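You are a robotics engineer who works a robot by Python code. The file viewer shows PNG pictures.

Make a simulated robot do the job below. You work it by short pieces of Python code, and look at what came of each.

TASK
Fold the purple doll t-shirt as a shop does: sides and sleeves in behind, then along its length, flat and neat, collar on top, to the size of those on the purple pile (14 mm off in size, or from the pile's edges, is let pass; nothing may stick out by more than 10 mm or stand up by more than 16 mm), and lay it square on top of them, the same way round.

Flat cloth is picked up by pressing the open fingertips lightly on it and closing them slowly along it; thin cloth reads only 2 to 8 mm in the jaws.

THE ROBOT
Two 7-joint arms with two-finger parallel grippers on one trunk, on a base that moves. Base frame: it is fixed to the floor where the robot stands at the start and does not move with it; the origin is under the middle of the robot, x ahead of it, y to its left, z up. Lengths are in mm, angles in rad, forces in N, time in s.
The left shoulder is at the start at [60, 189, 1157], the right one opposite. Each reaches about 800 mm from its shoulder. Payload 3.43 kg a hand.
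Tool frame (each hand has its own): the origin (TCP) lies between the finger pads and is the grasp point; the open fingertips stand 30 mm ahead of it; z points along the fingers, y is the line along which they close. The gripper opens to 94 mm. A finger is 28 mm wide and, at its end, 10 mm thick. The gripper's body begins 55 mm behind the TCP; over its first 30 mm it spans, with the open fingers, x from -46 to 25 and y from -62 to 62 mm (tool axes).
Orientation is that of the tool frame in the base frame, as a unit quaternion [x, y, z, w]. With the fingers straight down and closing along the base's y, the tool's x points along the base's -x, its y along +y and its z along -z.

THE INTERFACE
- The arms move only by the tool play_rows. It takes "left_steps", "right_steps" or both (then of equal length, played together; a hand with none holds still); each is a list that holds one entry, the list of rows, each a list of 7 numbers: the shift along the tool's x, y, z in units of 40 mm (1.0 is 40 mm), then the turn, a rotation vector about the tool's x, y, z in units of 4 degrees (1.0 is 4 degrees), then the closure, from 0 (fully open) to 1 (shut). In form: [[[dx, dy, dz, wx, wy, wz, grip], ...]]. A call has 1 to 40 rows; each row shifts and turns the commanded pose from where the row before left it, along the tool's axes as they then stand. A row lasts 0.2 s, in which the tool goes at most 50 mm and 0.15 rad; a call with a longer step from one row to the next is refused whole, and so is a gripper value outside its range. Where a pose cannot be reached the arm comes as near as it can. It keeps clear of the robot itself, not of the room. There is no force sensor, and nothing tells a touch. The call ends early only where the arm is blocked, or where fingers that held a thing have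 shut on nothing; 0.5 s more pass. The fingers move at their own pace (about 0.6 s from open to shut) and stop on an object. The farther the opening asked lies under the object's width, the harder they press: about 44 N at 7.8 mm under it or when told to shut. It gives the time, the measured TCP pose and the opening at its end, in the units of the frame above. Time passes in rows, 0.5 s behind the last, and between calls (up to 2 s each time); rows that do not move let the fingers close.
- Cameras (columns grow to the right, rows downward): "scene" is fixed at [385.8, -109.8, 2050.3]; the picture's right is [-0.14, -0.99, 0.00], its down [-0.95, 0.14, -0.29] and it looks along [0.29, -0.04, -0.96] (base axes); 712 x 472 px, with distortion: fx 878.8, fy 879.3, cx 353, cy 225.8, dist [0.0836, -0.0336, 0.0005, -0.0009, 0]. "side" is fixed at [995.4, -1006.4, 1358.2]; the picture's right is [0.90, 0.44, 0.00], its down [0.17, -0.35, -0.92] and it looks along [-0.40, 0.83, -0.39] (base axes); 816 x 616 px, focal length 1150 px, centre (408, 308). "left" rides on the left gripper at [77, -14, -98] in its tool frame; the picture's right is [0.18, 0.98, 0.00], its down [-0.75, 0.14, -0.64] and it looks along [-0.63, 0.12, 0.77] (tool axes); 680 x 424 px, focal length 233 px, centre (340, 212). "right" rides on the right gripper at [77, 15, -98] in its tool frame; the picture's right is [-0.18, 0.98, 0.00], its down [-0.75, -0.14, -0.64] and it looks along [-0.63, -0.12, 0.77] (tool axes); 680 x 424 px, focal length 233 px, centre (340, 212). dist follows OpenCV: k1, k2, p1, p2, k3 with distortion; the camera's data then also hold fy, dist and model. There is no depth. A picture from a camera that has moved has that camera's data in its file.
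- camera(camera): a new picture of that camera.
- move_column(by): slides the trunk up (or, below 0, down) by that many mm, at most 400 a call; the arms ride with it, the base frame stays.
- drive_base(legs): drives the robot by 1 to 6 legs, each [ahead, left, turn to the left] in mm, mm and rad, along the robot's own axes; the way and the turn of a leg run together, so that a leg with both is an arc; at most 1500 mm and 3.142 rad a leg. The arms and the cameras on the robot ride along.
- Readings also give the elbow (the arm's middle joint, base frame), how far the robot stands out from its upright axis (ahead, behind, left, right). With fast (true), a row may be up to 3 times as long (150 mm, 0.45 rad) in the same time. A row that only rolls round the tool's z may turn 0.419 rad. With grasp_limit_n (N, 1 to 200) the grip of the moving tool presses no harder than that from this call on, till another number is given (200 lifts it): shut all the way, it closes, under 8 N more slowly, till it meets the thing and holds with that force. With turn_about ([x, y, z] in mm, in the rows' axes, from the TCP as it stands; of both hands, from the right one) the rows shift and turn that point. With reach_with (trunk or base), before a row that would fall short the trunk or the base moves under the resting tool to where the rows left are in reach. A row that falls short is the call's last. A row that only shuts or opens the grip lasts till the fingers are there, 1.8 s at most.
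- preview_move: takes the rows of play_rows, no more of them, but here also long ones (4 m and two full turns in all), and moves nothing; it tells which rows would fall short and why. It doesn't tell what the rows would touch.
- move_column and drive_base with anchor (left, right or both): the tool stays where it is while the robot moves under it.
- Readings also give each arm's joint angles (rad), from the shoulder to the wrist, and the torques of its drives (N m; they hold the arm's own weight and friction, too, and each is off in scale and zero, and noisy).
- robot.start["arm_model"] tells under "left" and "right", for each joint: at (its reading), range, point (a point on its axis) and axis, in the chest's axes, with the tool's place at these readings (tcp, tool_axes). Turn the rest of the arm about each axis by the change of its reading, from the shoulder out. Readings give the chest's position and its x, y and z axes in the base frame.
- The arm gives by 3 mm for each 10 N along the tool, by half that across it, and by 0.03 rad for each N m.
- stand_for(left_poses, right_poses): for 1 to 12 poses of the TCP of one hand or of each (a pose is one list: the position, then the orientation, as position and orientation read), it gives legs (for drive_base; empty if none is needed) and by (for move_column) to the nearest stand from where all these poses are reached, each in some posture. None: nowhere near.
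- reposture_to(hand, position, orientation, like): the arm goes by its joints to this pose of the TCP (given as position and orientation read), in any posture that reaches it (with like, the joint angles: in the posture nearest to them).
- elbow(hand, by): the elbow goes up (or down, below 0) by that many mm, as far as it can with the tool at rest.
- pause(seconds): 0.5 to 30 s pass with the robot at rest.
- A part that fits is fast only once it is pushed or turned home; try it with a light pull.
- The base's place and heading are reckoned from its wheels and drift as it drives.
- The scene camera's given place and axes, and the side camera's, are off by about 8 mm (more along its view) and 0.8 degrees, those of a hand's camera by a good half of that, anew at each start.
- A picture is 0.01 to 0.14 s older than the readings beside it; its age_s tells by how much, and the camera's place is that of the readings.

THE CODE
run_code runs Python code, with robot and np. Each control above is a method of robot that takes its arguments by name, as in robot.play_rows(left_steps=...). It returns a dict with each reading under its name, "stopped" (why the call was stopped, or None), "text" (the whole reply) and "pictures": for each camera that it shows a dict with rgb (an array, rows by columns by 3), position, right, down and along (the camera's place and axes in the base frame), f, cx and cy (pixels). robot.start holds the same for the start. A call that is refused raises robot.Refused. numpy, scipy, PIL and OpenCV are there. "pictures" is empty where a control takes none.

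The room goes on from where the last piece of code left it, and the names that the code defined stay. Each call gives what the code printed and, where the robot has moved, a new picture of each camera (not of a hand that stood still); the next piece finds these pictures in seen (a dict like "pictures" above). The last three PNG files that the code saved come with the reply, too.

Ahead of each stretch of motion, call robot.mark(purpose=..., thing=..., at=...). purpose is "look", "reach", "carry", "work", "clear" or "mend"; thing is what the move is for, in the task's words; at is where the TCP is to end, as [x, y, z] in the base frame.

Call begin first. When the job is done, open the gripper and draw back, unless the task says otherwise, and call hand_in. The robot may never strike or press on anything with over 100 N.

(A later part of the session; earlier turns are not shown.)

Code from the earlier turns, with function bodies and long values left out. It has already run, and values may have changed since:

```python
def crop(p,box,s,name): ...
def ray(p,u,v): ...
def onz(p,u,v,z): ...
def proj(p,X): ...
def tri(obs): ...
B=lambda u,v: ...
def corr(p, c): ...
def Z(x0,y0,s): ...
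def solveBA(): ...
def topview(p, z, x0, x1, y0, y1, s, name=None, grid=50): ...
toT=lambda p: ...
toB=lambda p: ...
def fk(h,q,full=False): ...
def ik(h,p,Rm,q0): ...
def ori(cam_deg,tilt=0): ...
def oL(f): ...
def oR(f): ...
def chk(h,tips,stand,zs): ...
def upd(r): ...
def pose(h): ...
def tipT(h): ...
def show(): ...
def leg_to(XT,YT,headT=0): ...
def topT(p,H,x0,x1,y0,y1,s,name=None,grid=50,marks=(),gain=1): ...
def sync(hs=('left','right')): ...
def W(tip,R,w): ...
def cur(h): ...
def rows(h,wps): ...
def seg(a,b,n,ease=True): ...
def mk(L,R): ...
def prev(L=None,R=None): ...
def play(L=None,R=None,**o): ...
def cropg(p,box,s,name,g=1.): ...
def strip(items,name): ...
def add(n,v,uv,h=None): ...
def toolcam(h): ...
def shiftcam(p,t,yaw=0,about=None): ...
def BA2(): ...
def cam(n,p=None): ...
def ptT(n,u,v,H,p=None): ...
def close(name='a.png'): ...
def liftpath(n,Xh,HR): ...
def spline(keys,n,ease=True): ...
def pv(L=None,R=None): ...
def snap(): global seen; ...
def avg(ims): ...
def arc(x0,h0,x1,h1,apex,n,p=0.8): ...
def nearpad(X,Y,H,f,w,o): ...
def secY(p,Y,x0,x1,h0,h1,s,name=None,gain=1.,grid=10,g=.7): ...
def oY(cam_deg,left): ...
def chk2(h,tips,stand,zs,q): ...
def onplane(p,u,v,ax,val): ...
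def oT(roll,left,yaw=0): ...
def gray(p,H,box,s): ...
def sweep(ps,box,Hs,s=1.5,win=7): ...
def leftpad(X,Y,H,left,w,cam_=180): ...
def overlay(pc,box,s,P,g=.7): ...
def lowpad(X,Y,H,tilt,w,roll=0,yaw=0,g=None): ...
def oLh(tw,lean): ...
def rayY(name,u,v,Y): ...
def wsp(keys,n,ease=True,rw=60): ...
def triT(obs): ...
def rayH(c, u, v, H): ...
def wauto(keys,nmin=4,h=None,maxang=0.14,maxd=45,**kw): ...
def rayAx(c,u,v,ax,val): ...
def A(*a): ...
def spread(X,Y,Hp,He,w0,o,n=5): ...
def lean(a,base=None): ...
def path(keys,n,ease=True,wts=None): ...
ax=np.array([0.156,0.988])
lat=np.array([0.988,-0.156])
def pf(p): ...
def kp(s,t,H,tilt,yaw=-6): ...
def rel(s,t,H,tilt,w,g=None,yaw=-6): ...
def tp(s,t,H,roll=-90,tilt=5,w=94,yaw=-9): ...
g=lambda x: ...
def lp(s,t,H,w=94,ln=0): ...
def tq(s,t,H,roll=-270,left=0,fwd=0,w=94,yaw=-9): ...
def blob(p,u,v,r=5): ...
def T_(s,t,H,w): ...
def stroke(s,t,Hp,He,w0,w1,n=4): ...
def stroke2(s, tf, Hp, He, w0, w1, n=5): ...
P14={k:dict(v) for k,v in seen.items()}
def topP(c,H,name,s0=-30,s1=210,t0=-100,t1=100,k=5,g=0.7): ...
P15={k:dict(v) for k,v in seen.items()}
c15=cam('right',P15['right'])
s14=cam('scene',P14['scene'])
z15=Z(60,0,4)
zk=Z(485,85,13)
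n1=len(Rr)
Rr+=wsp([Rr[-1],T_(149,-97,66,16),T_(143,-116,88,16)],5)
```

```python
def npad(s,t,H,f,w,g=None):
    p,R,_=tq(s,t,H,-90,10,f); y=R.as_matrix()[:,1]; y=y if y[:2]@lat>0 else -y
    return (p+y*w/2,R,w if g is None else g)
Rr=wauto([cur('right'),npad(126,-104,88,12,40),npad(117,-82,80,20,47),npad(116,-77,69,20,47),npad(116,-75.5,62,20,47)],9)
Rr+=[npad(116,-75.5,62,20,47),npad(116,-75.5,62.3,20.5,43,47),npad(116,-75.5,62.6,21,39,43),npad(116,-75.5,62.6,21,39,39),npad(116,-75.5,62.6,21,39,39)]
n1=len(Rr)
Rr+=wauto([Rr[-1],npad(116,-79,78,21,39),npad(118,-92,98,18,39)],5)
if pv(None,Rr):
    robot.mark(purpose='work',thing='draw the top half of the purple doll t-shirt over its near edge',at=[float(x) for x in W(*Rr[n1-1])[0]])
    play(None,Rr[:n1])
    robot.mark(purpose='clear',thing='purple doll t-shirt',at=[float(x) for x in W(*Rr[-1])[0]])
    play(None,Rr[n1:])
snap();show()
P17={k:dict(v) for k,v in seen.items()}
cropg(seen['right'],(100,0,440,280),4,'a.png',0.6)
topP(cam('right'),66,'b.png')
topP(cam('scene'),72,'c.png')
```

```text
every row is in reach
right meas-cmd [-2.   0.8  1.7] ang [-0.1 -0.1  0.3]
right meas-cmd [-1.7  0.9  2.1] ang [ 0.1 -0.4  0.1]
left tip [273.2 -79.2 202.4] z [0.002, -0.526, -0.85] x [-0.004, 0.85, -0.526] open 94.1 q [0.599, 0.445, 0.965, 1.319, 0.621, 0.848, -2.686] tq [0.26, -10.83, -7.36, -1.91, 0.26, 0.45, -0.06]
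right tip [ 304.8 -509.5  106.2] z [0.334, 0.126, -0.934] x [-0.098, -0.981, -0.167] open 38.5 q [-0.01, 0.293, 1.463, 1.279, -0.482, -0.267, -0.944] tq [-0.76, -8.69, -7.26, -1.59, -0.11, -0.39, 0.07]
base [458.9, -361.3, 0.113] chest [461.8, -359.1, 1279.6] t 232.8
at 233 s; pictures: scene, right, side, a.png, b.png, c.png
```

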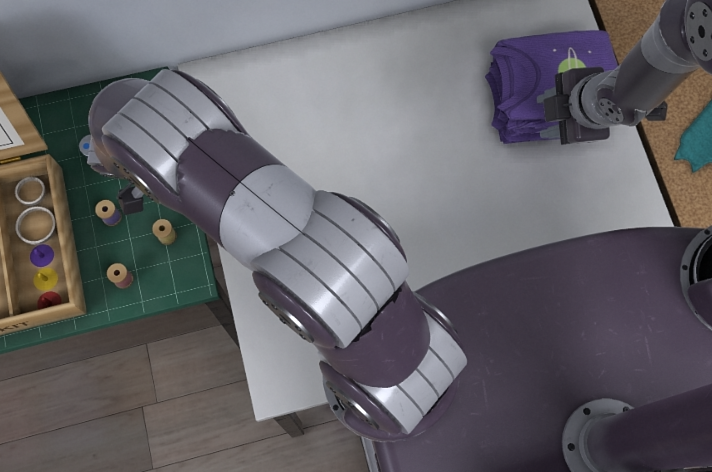

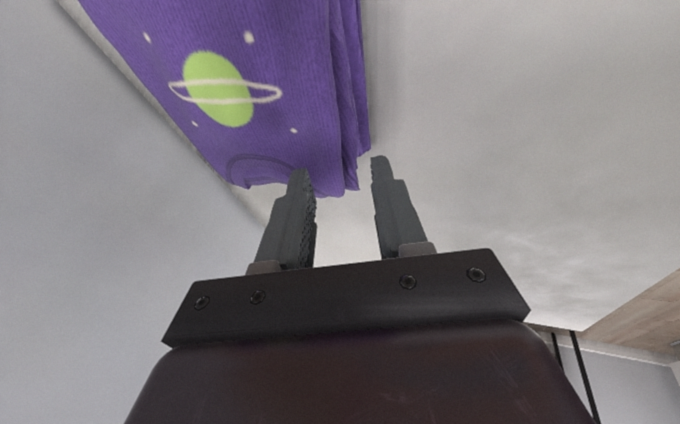

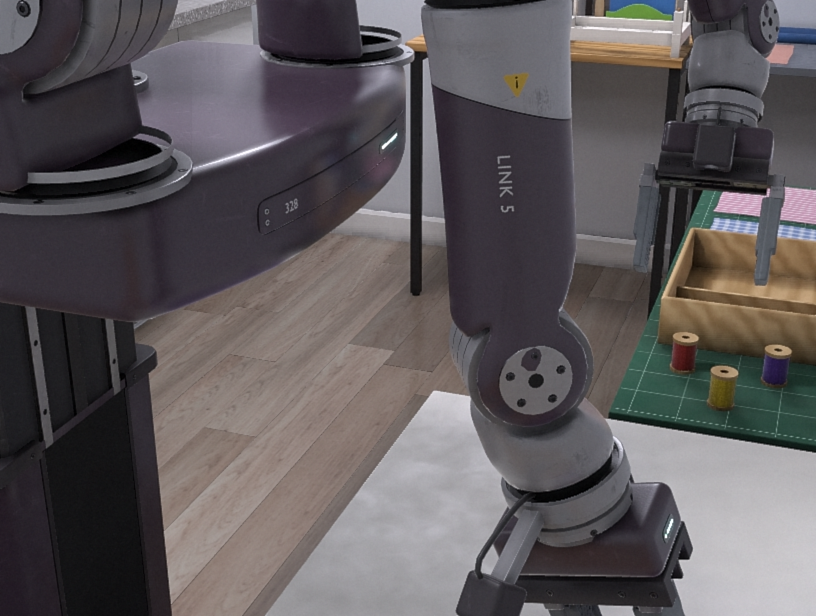

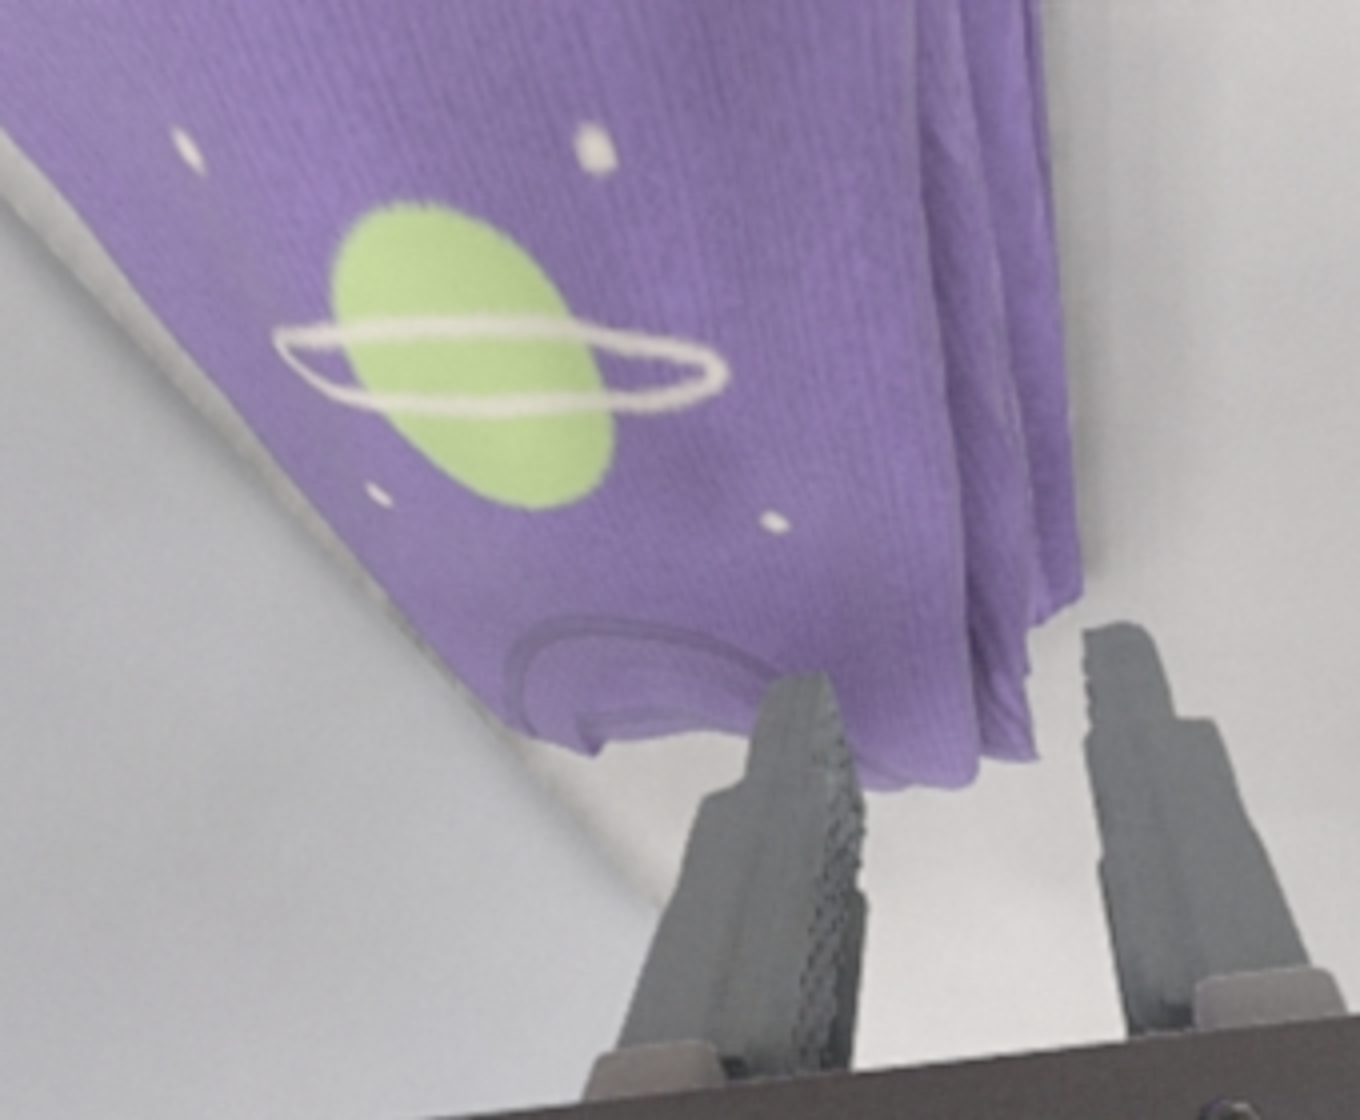

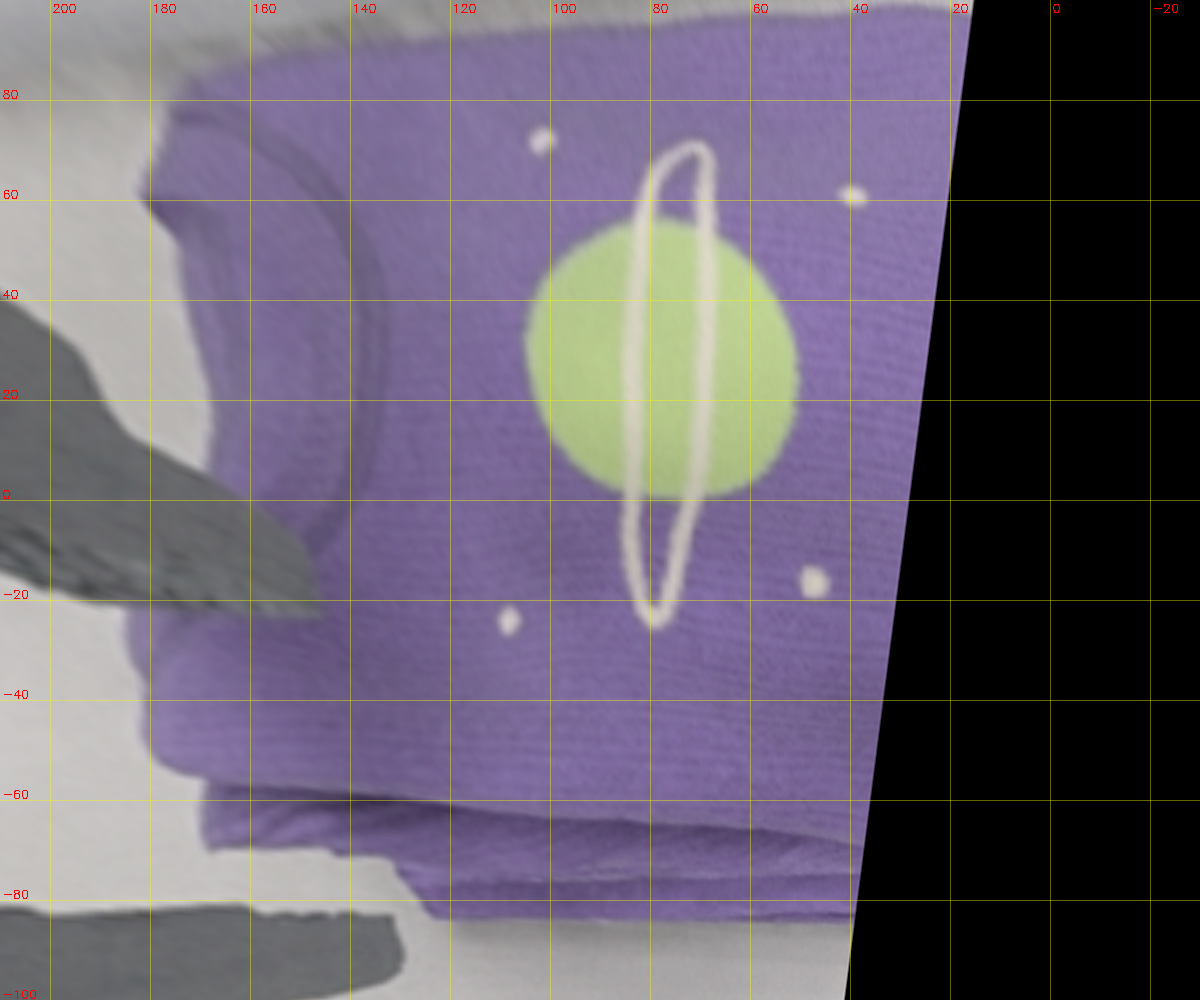

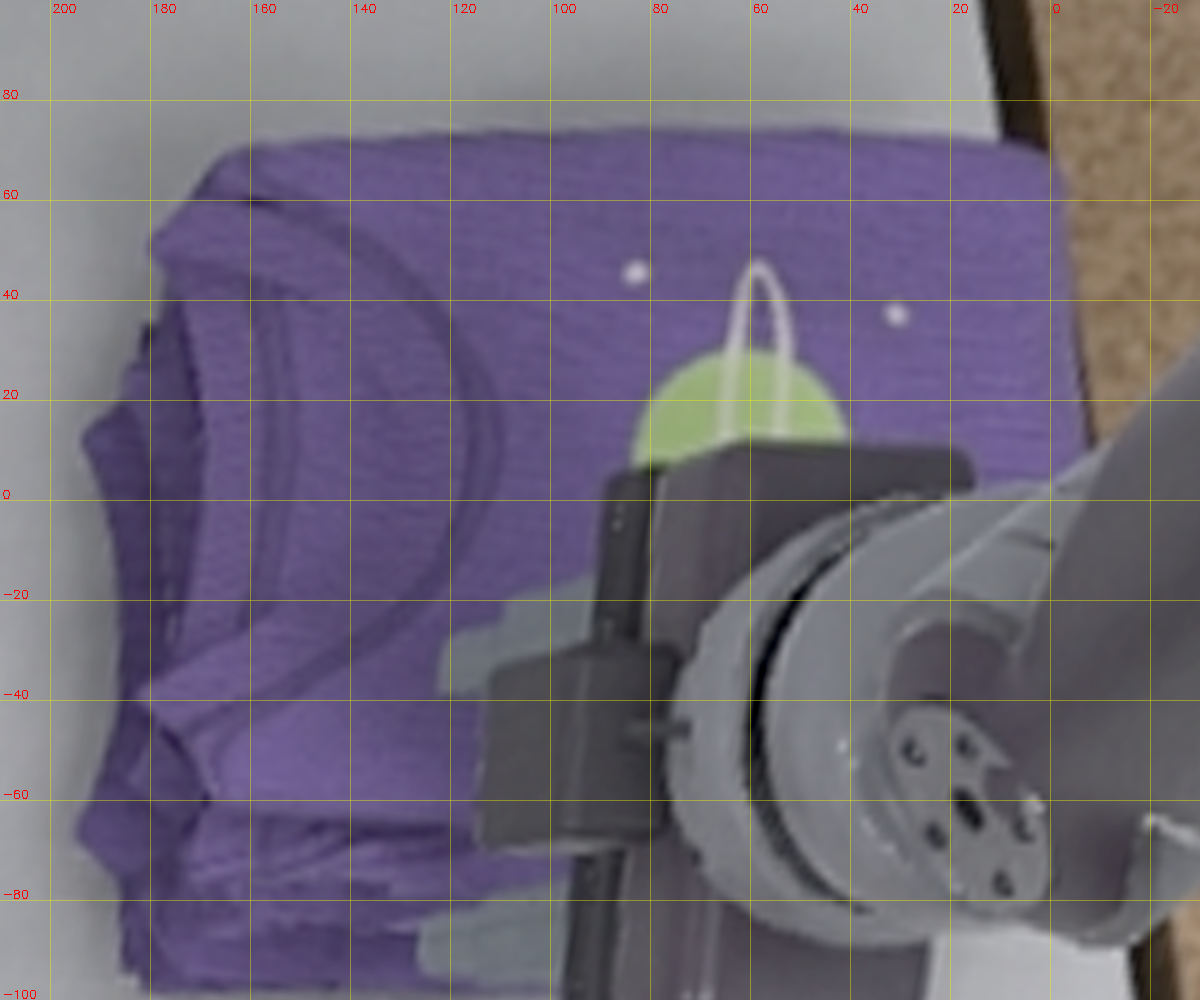

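```python
Rr=wauto([cur('right'),tq(85,-45,128,-65,14,13,42),tq(40,-10,130,-25,18,5,44),tq(14,2,112,0,20,0,46)],12)
if pv(None,Rr+[tq(12,2,72,0,20,0,46),tq(12,2,72,0,14,0,46)]):
    robot.mark(purpose='reach',thing='fold of the purple doll t-shirt',at=[float(x) for x in W(*Rr[-1])[0]])
    play(None,Rr)
snap();show()
P18={k:dict(v) for k,v in seen.items()}
print(pf(toT(cam('right')['position'])-[0,0,777]))
cropg(seen['right'],(60,0,440,280),3,'a.png',0.6)
topP(cam('right'),74,'b.png')
topP(cam('scene'),76,'c.png')
```

```text
every row is in reach
right meas-cmd [-2.2  0.5  1.7] ang [-0.1 -0.   0.4]
left tip [273.2 -79.7 202.7] z [0.002, -0.526, -0.85] x [-0.004, 0.85, -0.526] open 94.1 q [0.599, 0.443, 0.967, 1.321, 0.621, 0.848, -2.69] tq [-0.04, -10.36, -7.43, -2.24, 0.26, 0.52, -0.01]
right tip [ 362.5 -624.5  113.7] z [0.052, 0.337, -0.94] x [0.989, -0.15, 0.001] open 44.4 q [0.4, 1.038, 0.321, 1.473, -2.402, -0.513, -0.934] tq [-1.19, -14.13, -8.35, -2.17, 0.02, -0.43, 0.07]
base [458.9, -361.3, 0.113] chest [462.6, -359.9, 1279.6] t 236.2
[-41.7  81.5 231.2]
at 236 s; pictures: scene, right, side, a.png, b.png, c.png
```

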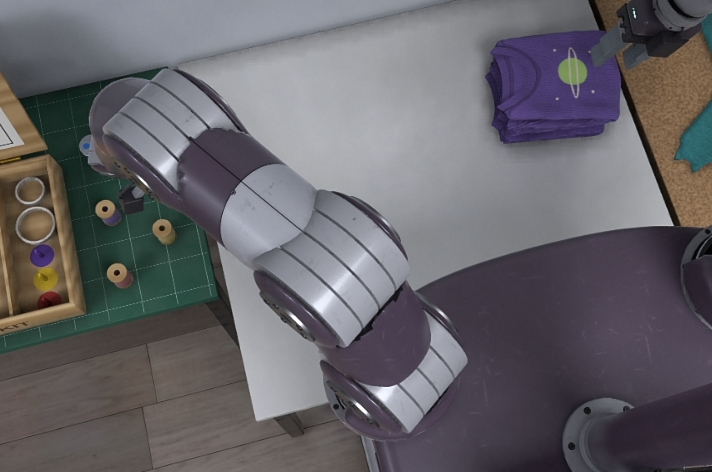

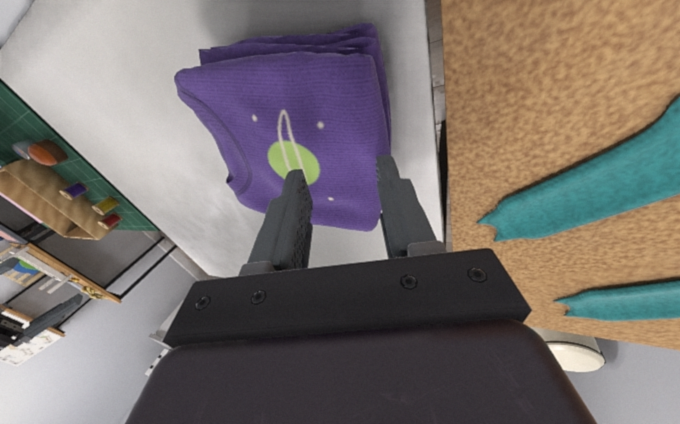

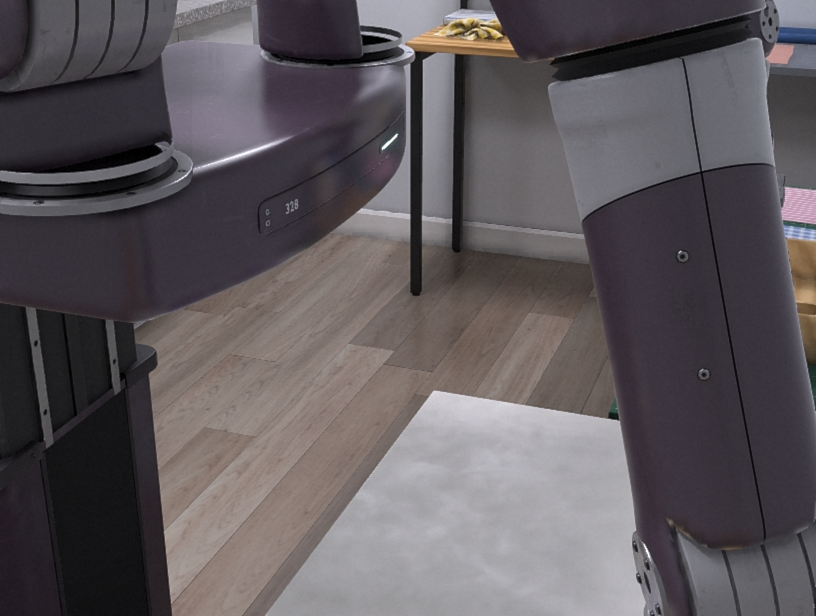

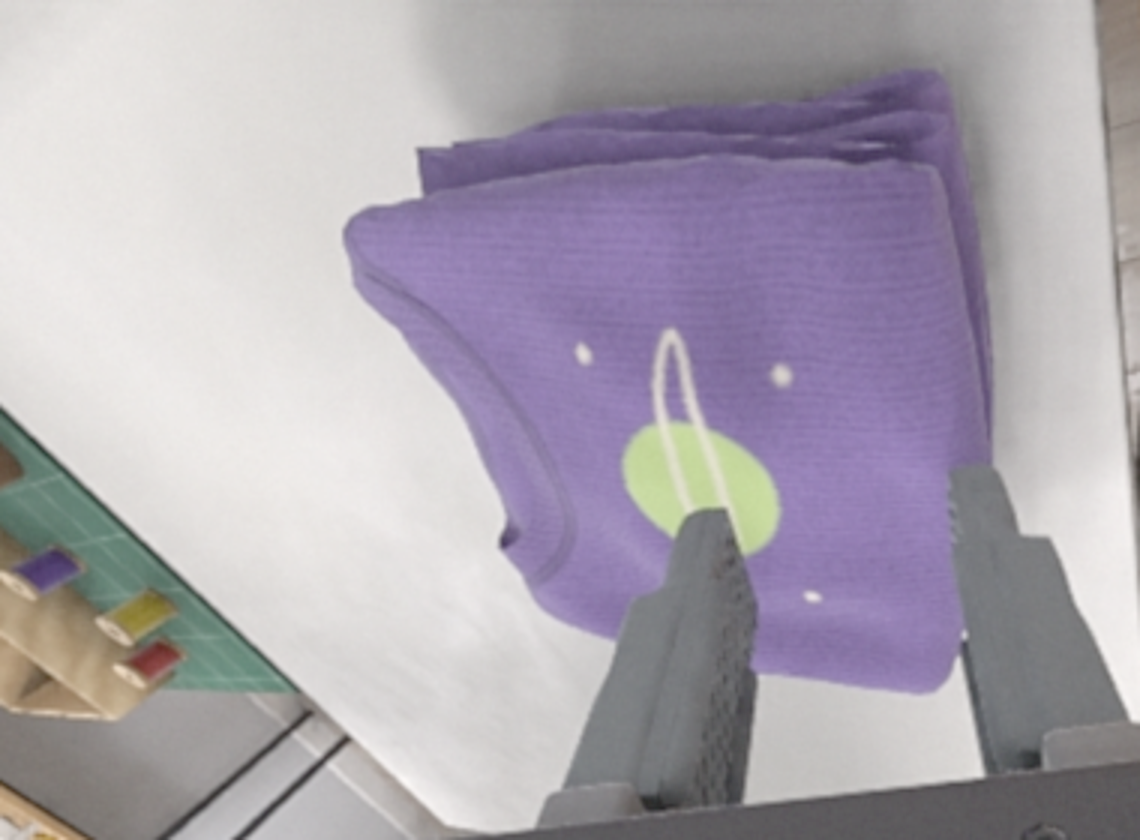

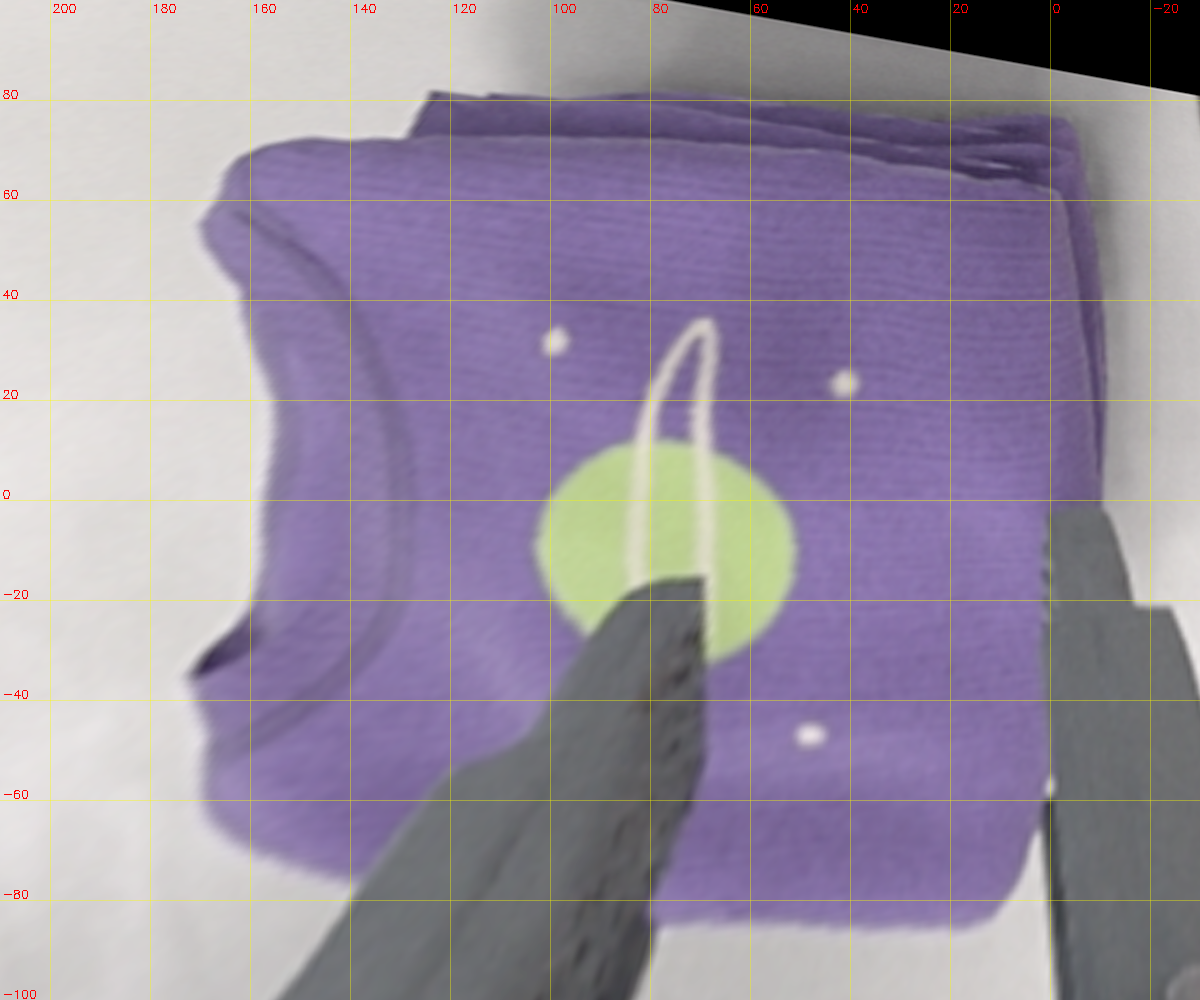

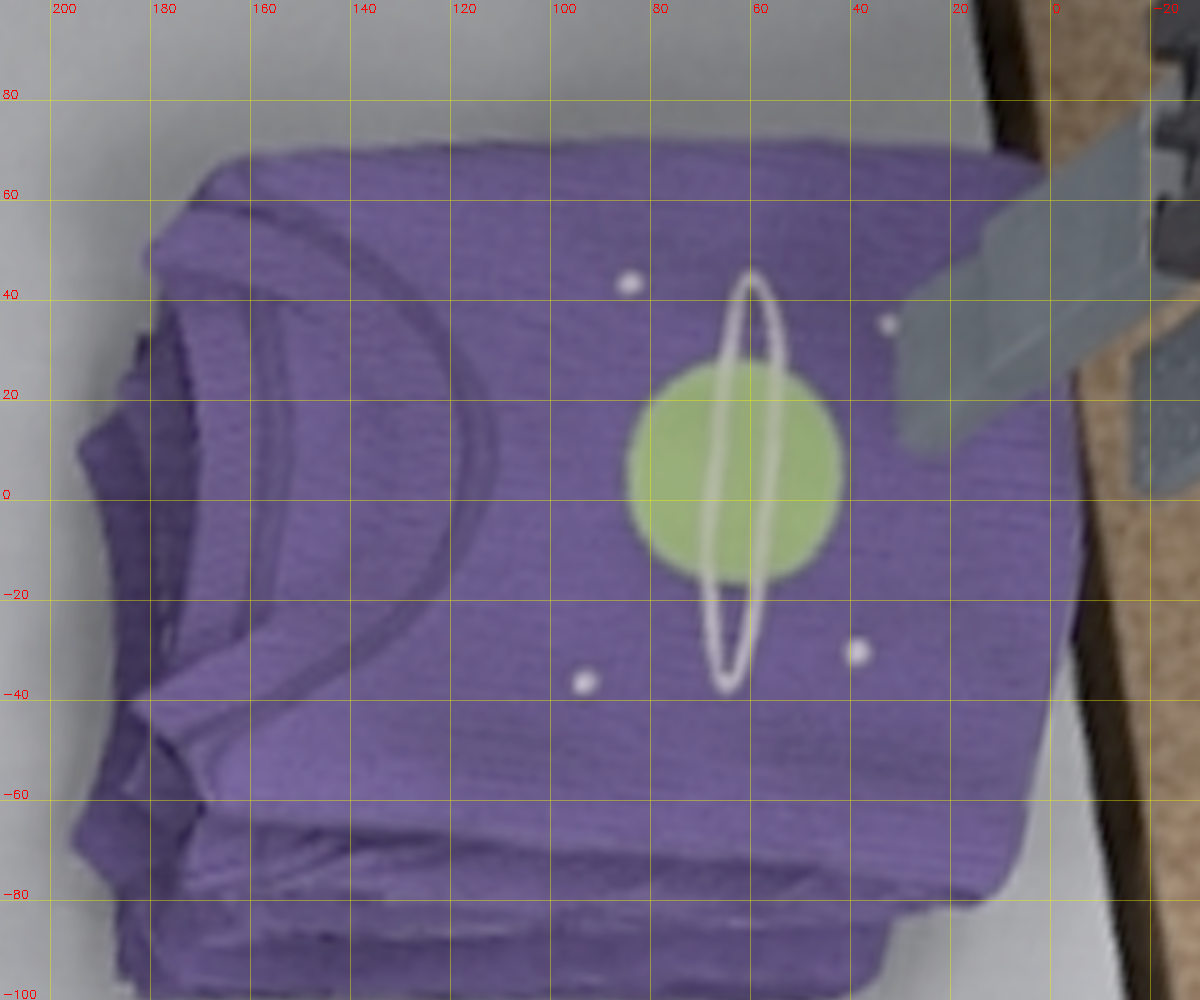

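```python
def lpad(s,t,H,tilt,w,g=None):
    p,R,_=tq(s,t,H,0,tilt,0); y=R.as_matrix()[:,1]; y=y if y[:2]@ax>0 else -y
    return (p-y*w/2,R,w if g is None else g)
Rr=wauto([cur('right'),lpad(33,7,100,13,48),lpad(32,7,82,9,48),lpad(32,7,71.3,9,48)],7)
ws=[48,44,40,36,33,30,30,30]; gs=[48]+ws[:-1]
Rr+=[lpad(32,7,71.3,9,w,g) for w,g in zip(ws,gs)]
n1=len(Rr)
if pv(None,Rr):
    robot.mark(purpose='work',thing='push in the fold of the purple doll t-shirt',at=[float(x) for x in W(*Rr[n1-1])[0]])
    play(None,Rr)
snap();show()
cropg(seen['right'],(160,0,440,280),4,'a.png',0.6)
topP(cam('scene'),76,'c.png')
```

```text
every row is in reach
right meas-cmd [-1.4  0.2  3. ] ang [-0.1 -0.   0.1]
left tip [273.  -79.3 202.6] z [0.002, -0.526, -0.85] x [-0.004, 0.85, -0.526] open 94.1 q [0.599, 0.443, 0.965, 1.321, 0.621, 0.848, -2.688] tq [-0.13, -10.5, -7.3, -2.3, 0.29, 0.51, -0.02]
right tip [ 368.7 -622.5   72. ] z [0.025, 0.154, -0.988] x [0.988, -0.155, 0.0] open 29.7 q [0.288, 1.15, 0.272, 1.452, -2.635, -0.325, -0.613] tq [-0.76, -13.37, -7.45, -1.74, 0.0, 0.03, 0.04]
base [458.9, -361.3, 0.113] chest [462.1, -359.4, 1279.7] t 239.4
at 240 s; pictures: scene, right, side, a.png, c.png
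```

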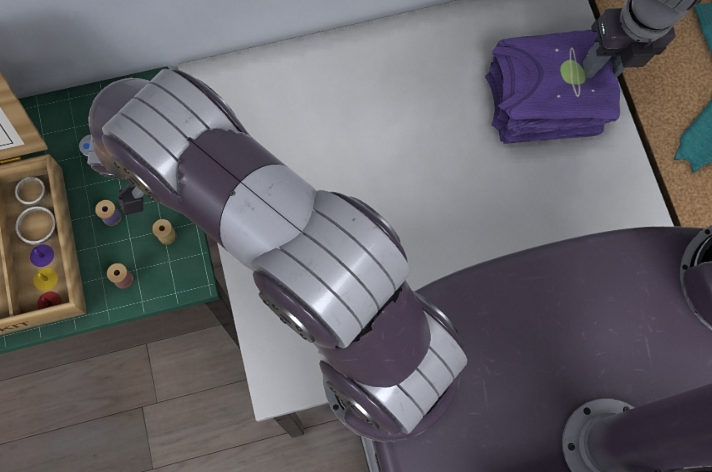

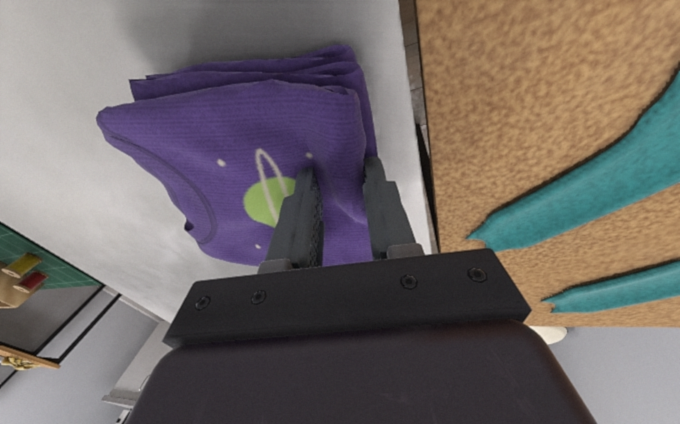

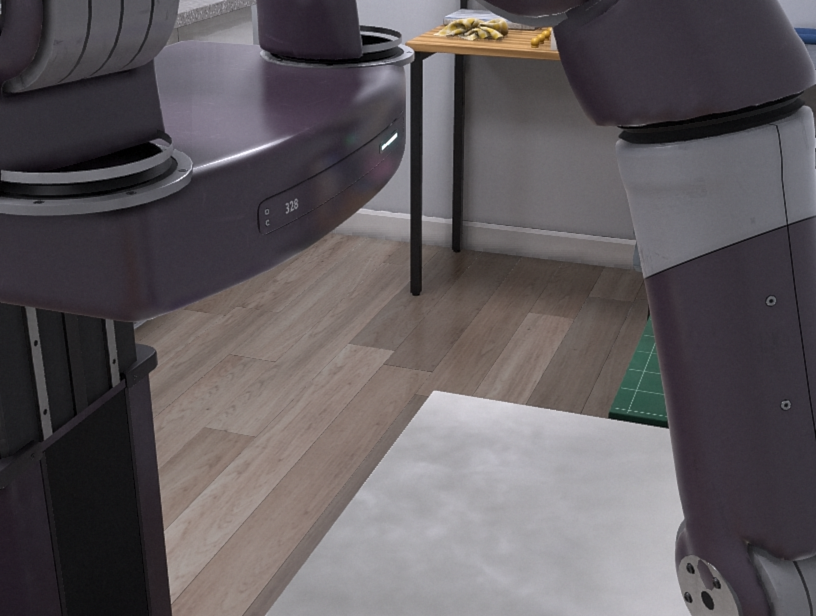

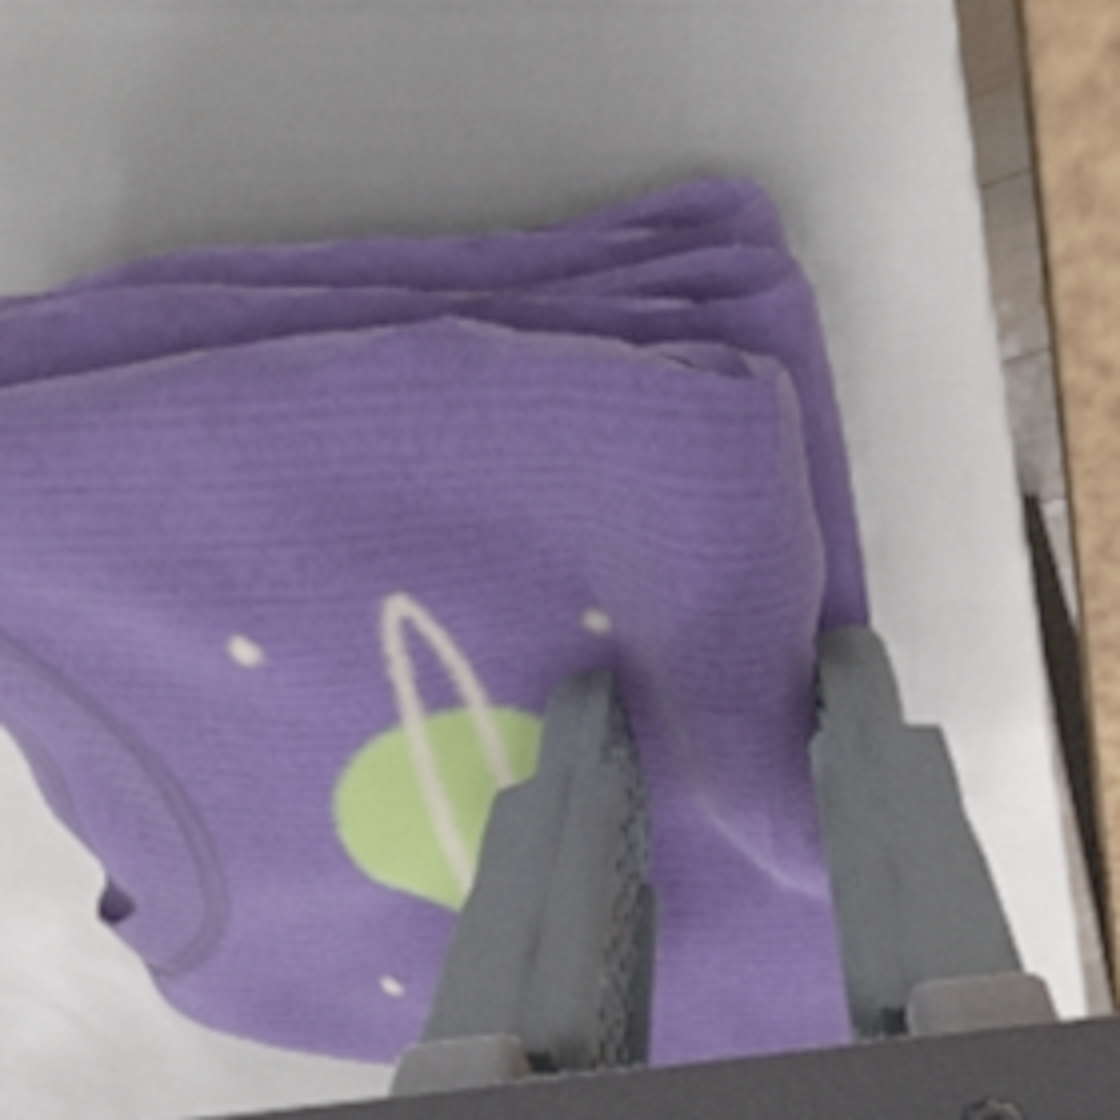

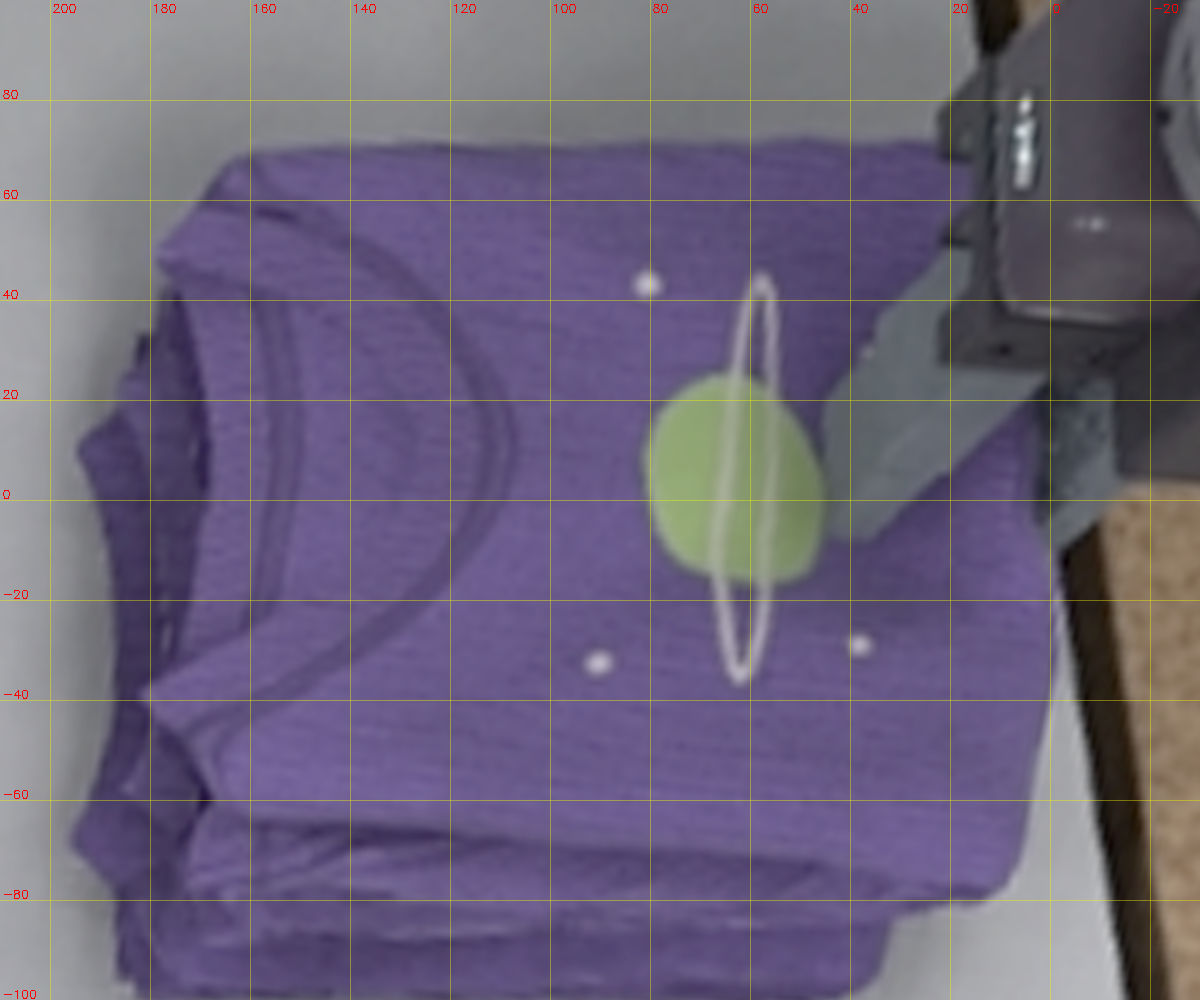

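```python
ws=[36,44,50,50]; gs=[30]+ws[:-1]
Rr=[lpad(32,7,71.8,9,w,g) for w,g in zip(ws,gs)]
Rr+=wauto([Rr[-1],lpad(32,7,92,10,50),lpad(42,10,122,16,80)],6)
if pv(None,Rr):
    robot.mark(purpose='clear',thing='purple doll t-shirt',at=[float(x) for x in W(*Rr[-1])[0]])
    play(None,Rr)
snap();show()
P19={k:dict(v) for k,v in seen.items()}
print(pf(toT(cam('right')['position'])-[0,0,777]))
cropg(seen['right'],(120,0,460,280),4,'a.png',0.6)
topP(cam('right'),74,'b.png')
topP(cam('scene'),76,'c.png')
```

```text
every row is in reach
right meas-cmd [-1.7 -0.1  2.4] ang [-0.  -0.2  0.1]
left tip [273.2 -79.7 202.7] z [0.002, -0.526, -0.85] x [-0.004, 0.85, -0.526] open 94.1 q [0.599, 0.443, 0.967, 1.321, 0.621, 0.848, -2.688] tq [0.01, -10.49, -7.71, -2.46, 0.25, 0.47, -0.01]
right tip [ 369.3 -636.6  113.4] z [0.046, 0.272, -0.961] x [0.988, -0.154, 0.004] open 79.8 q [0.386, 1.051, 0.288, 1.471, -2.505, -0.473, -0.819] tq [-0.97, -14.59, -8.08, -2.0, 0.16, -0.21, 0.0]
base [458.9, -361.3, 0.113] chest [462.4, -359.9, 1279.7] t 243.4
[-44.9  89.7 234.7]
at 243 s; pictures: scene, right, side, a.png, b.png, c.png
```

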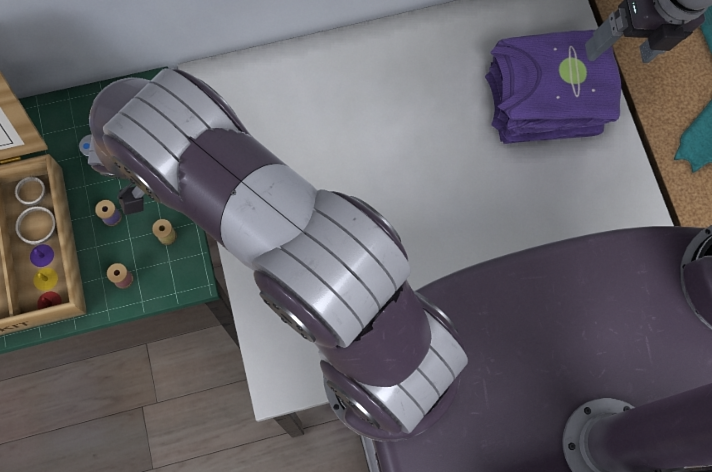

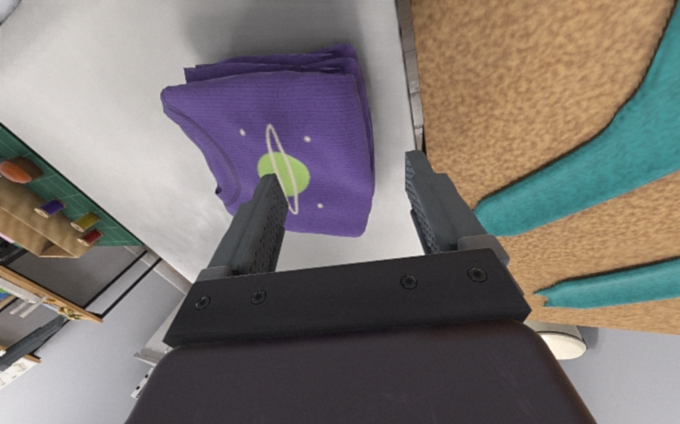

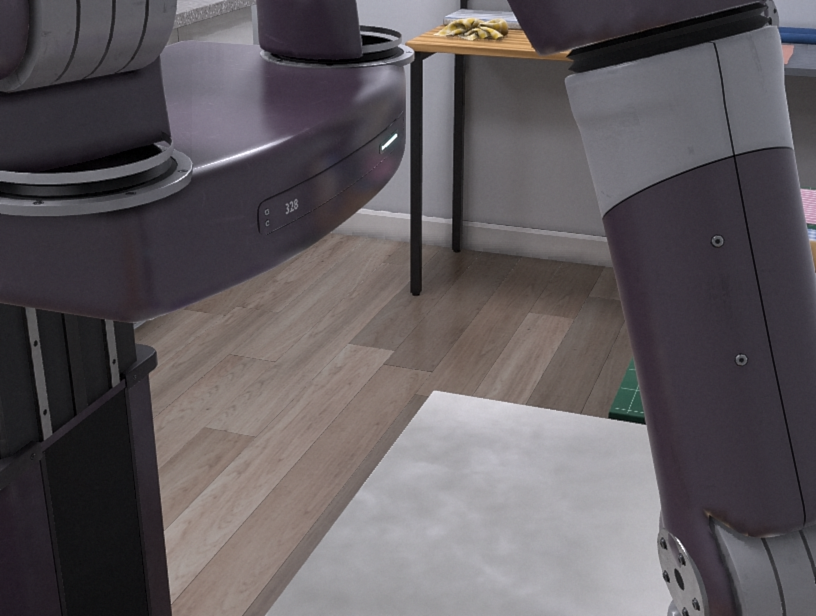

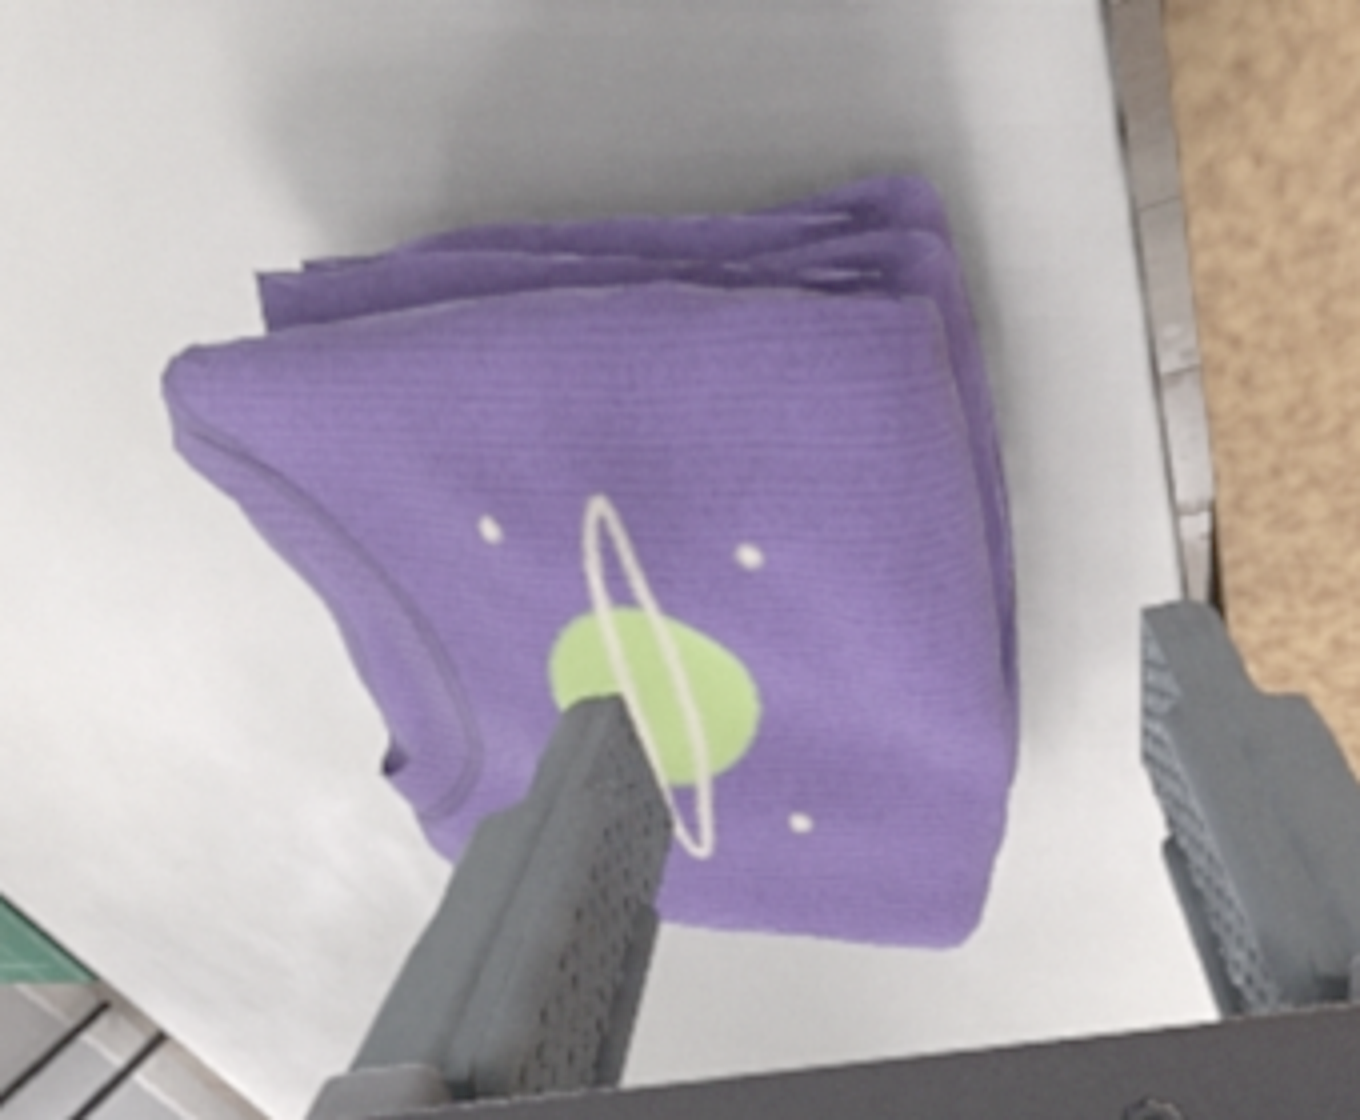

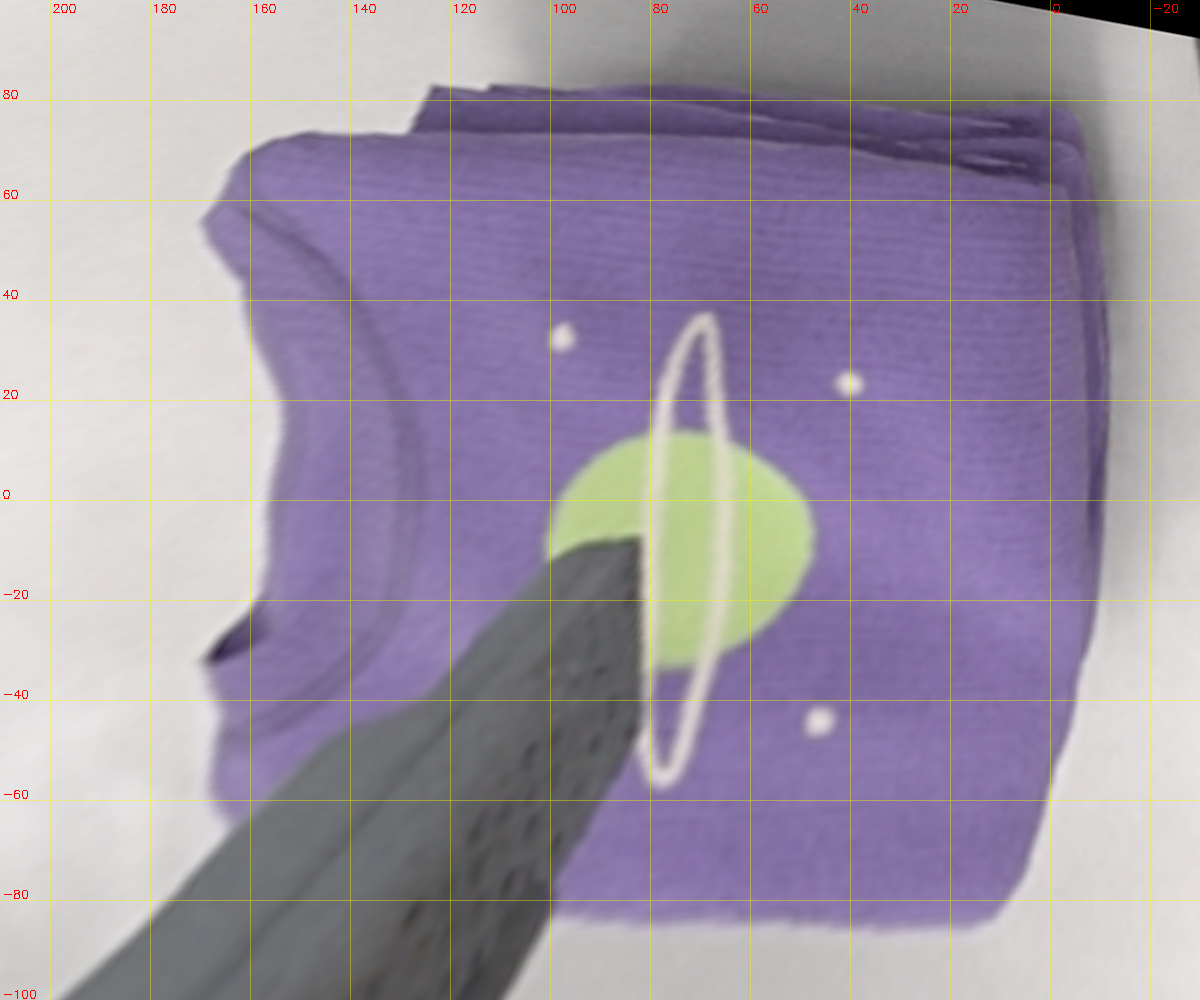

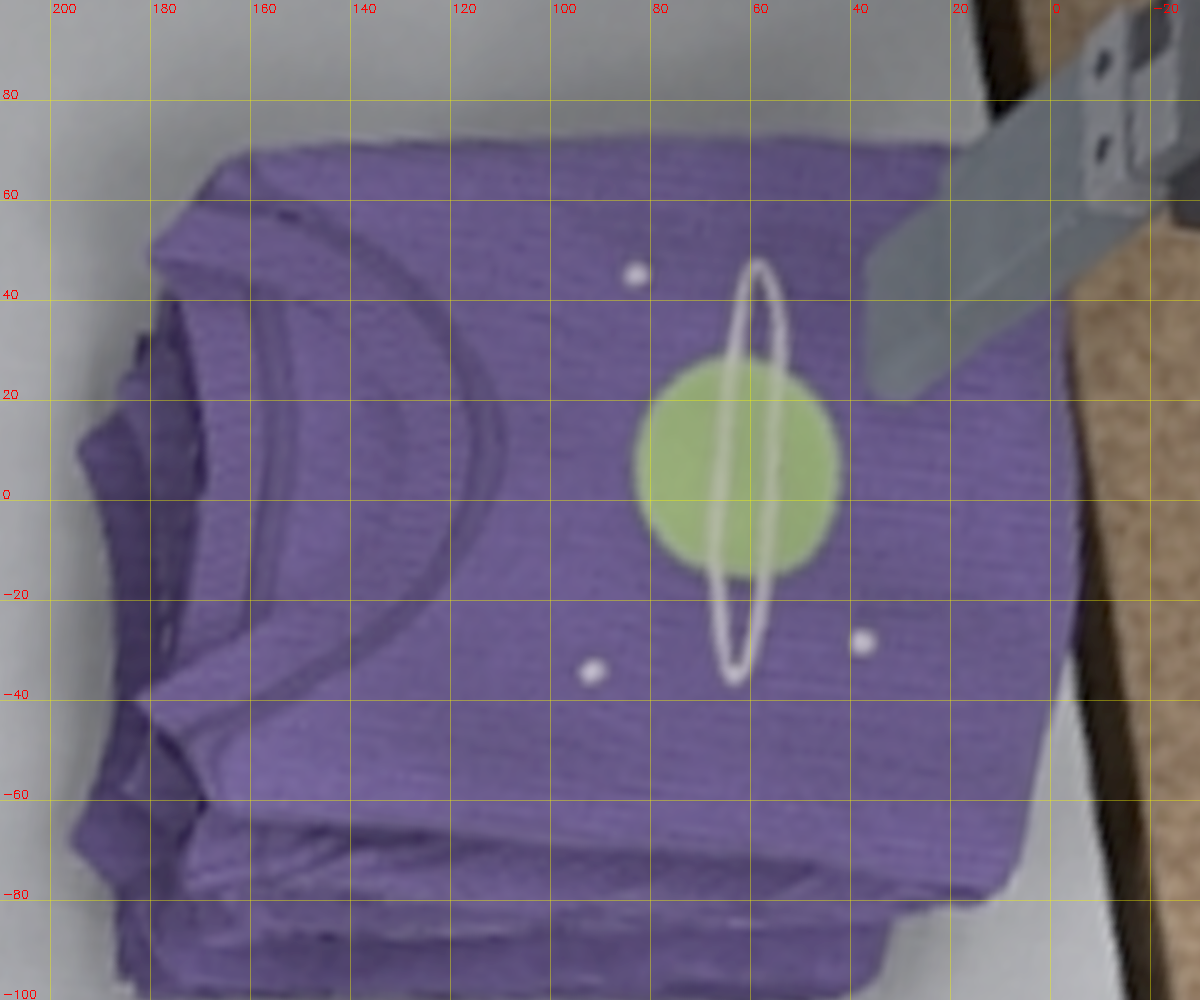

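```python
import inspect
print(cur('right'))
```

```text
(array([ 370.9, -636.5,  111. ]), Rotation.from_matrix(array([[ 1. , -0.2,  0. ],
                            [-0.2, -0.9,  0.3],
                            [-0. , -0.3, -1. ]])), 80.0)
at 243 s; pictures: none, as the robot has not moved
```

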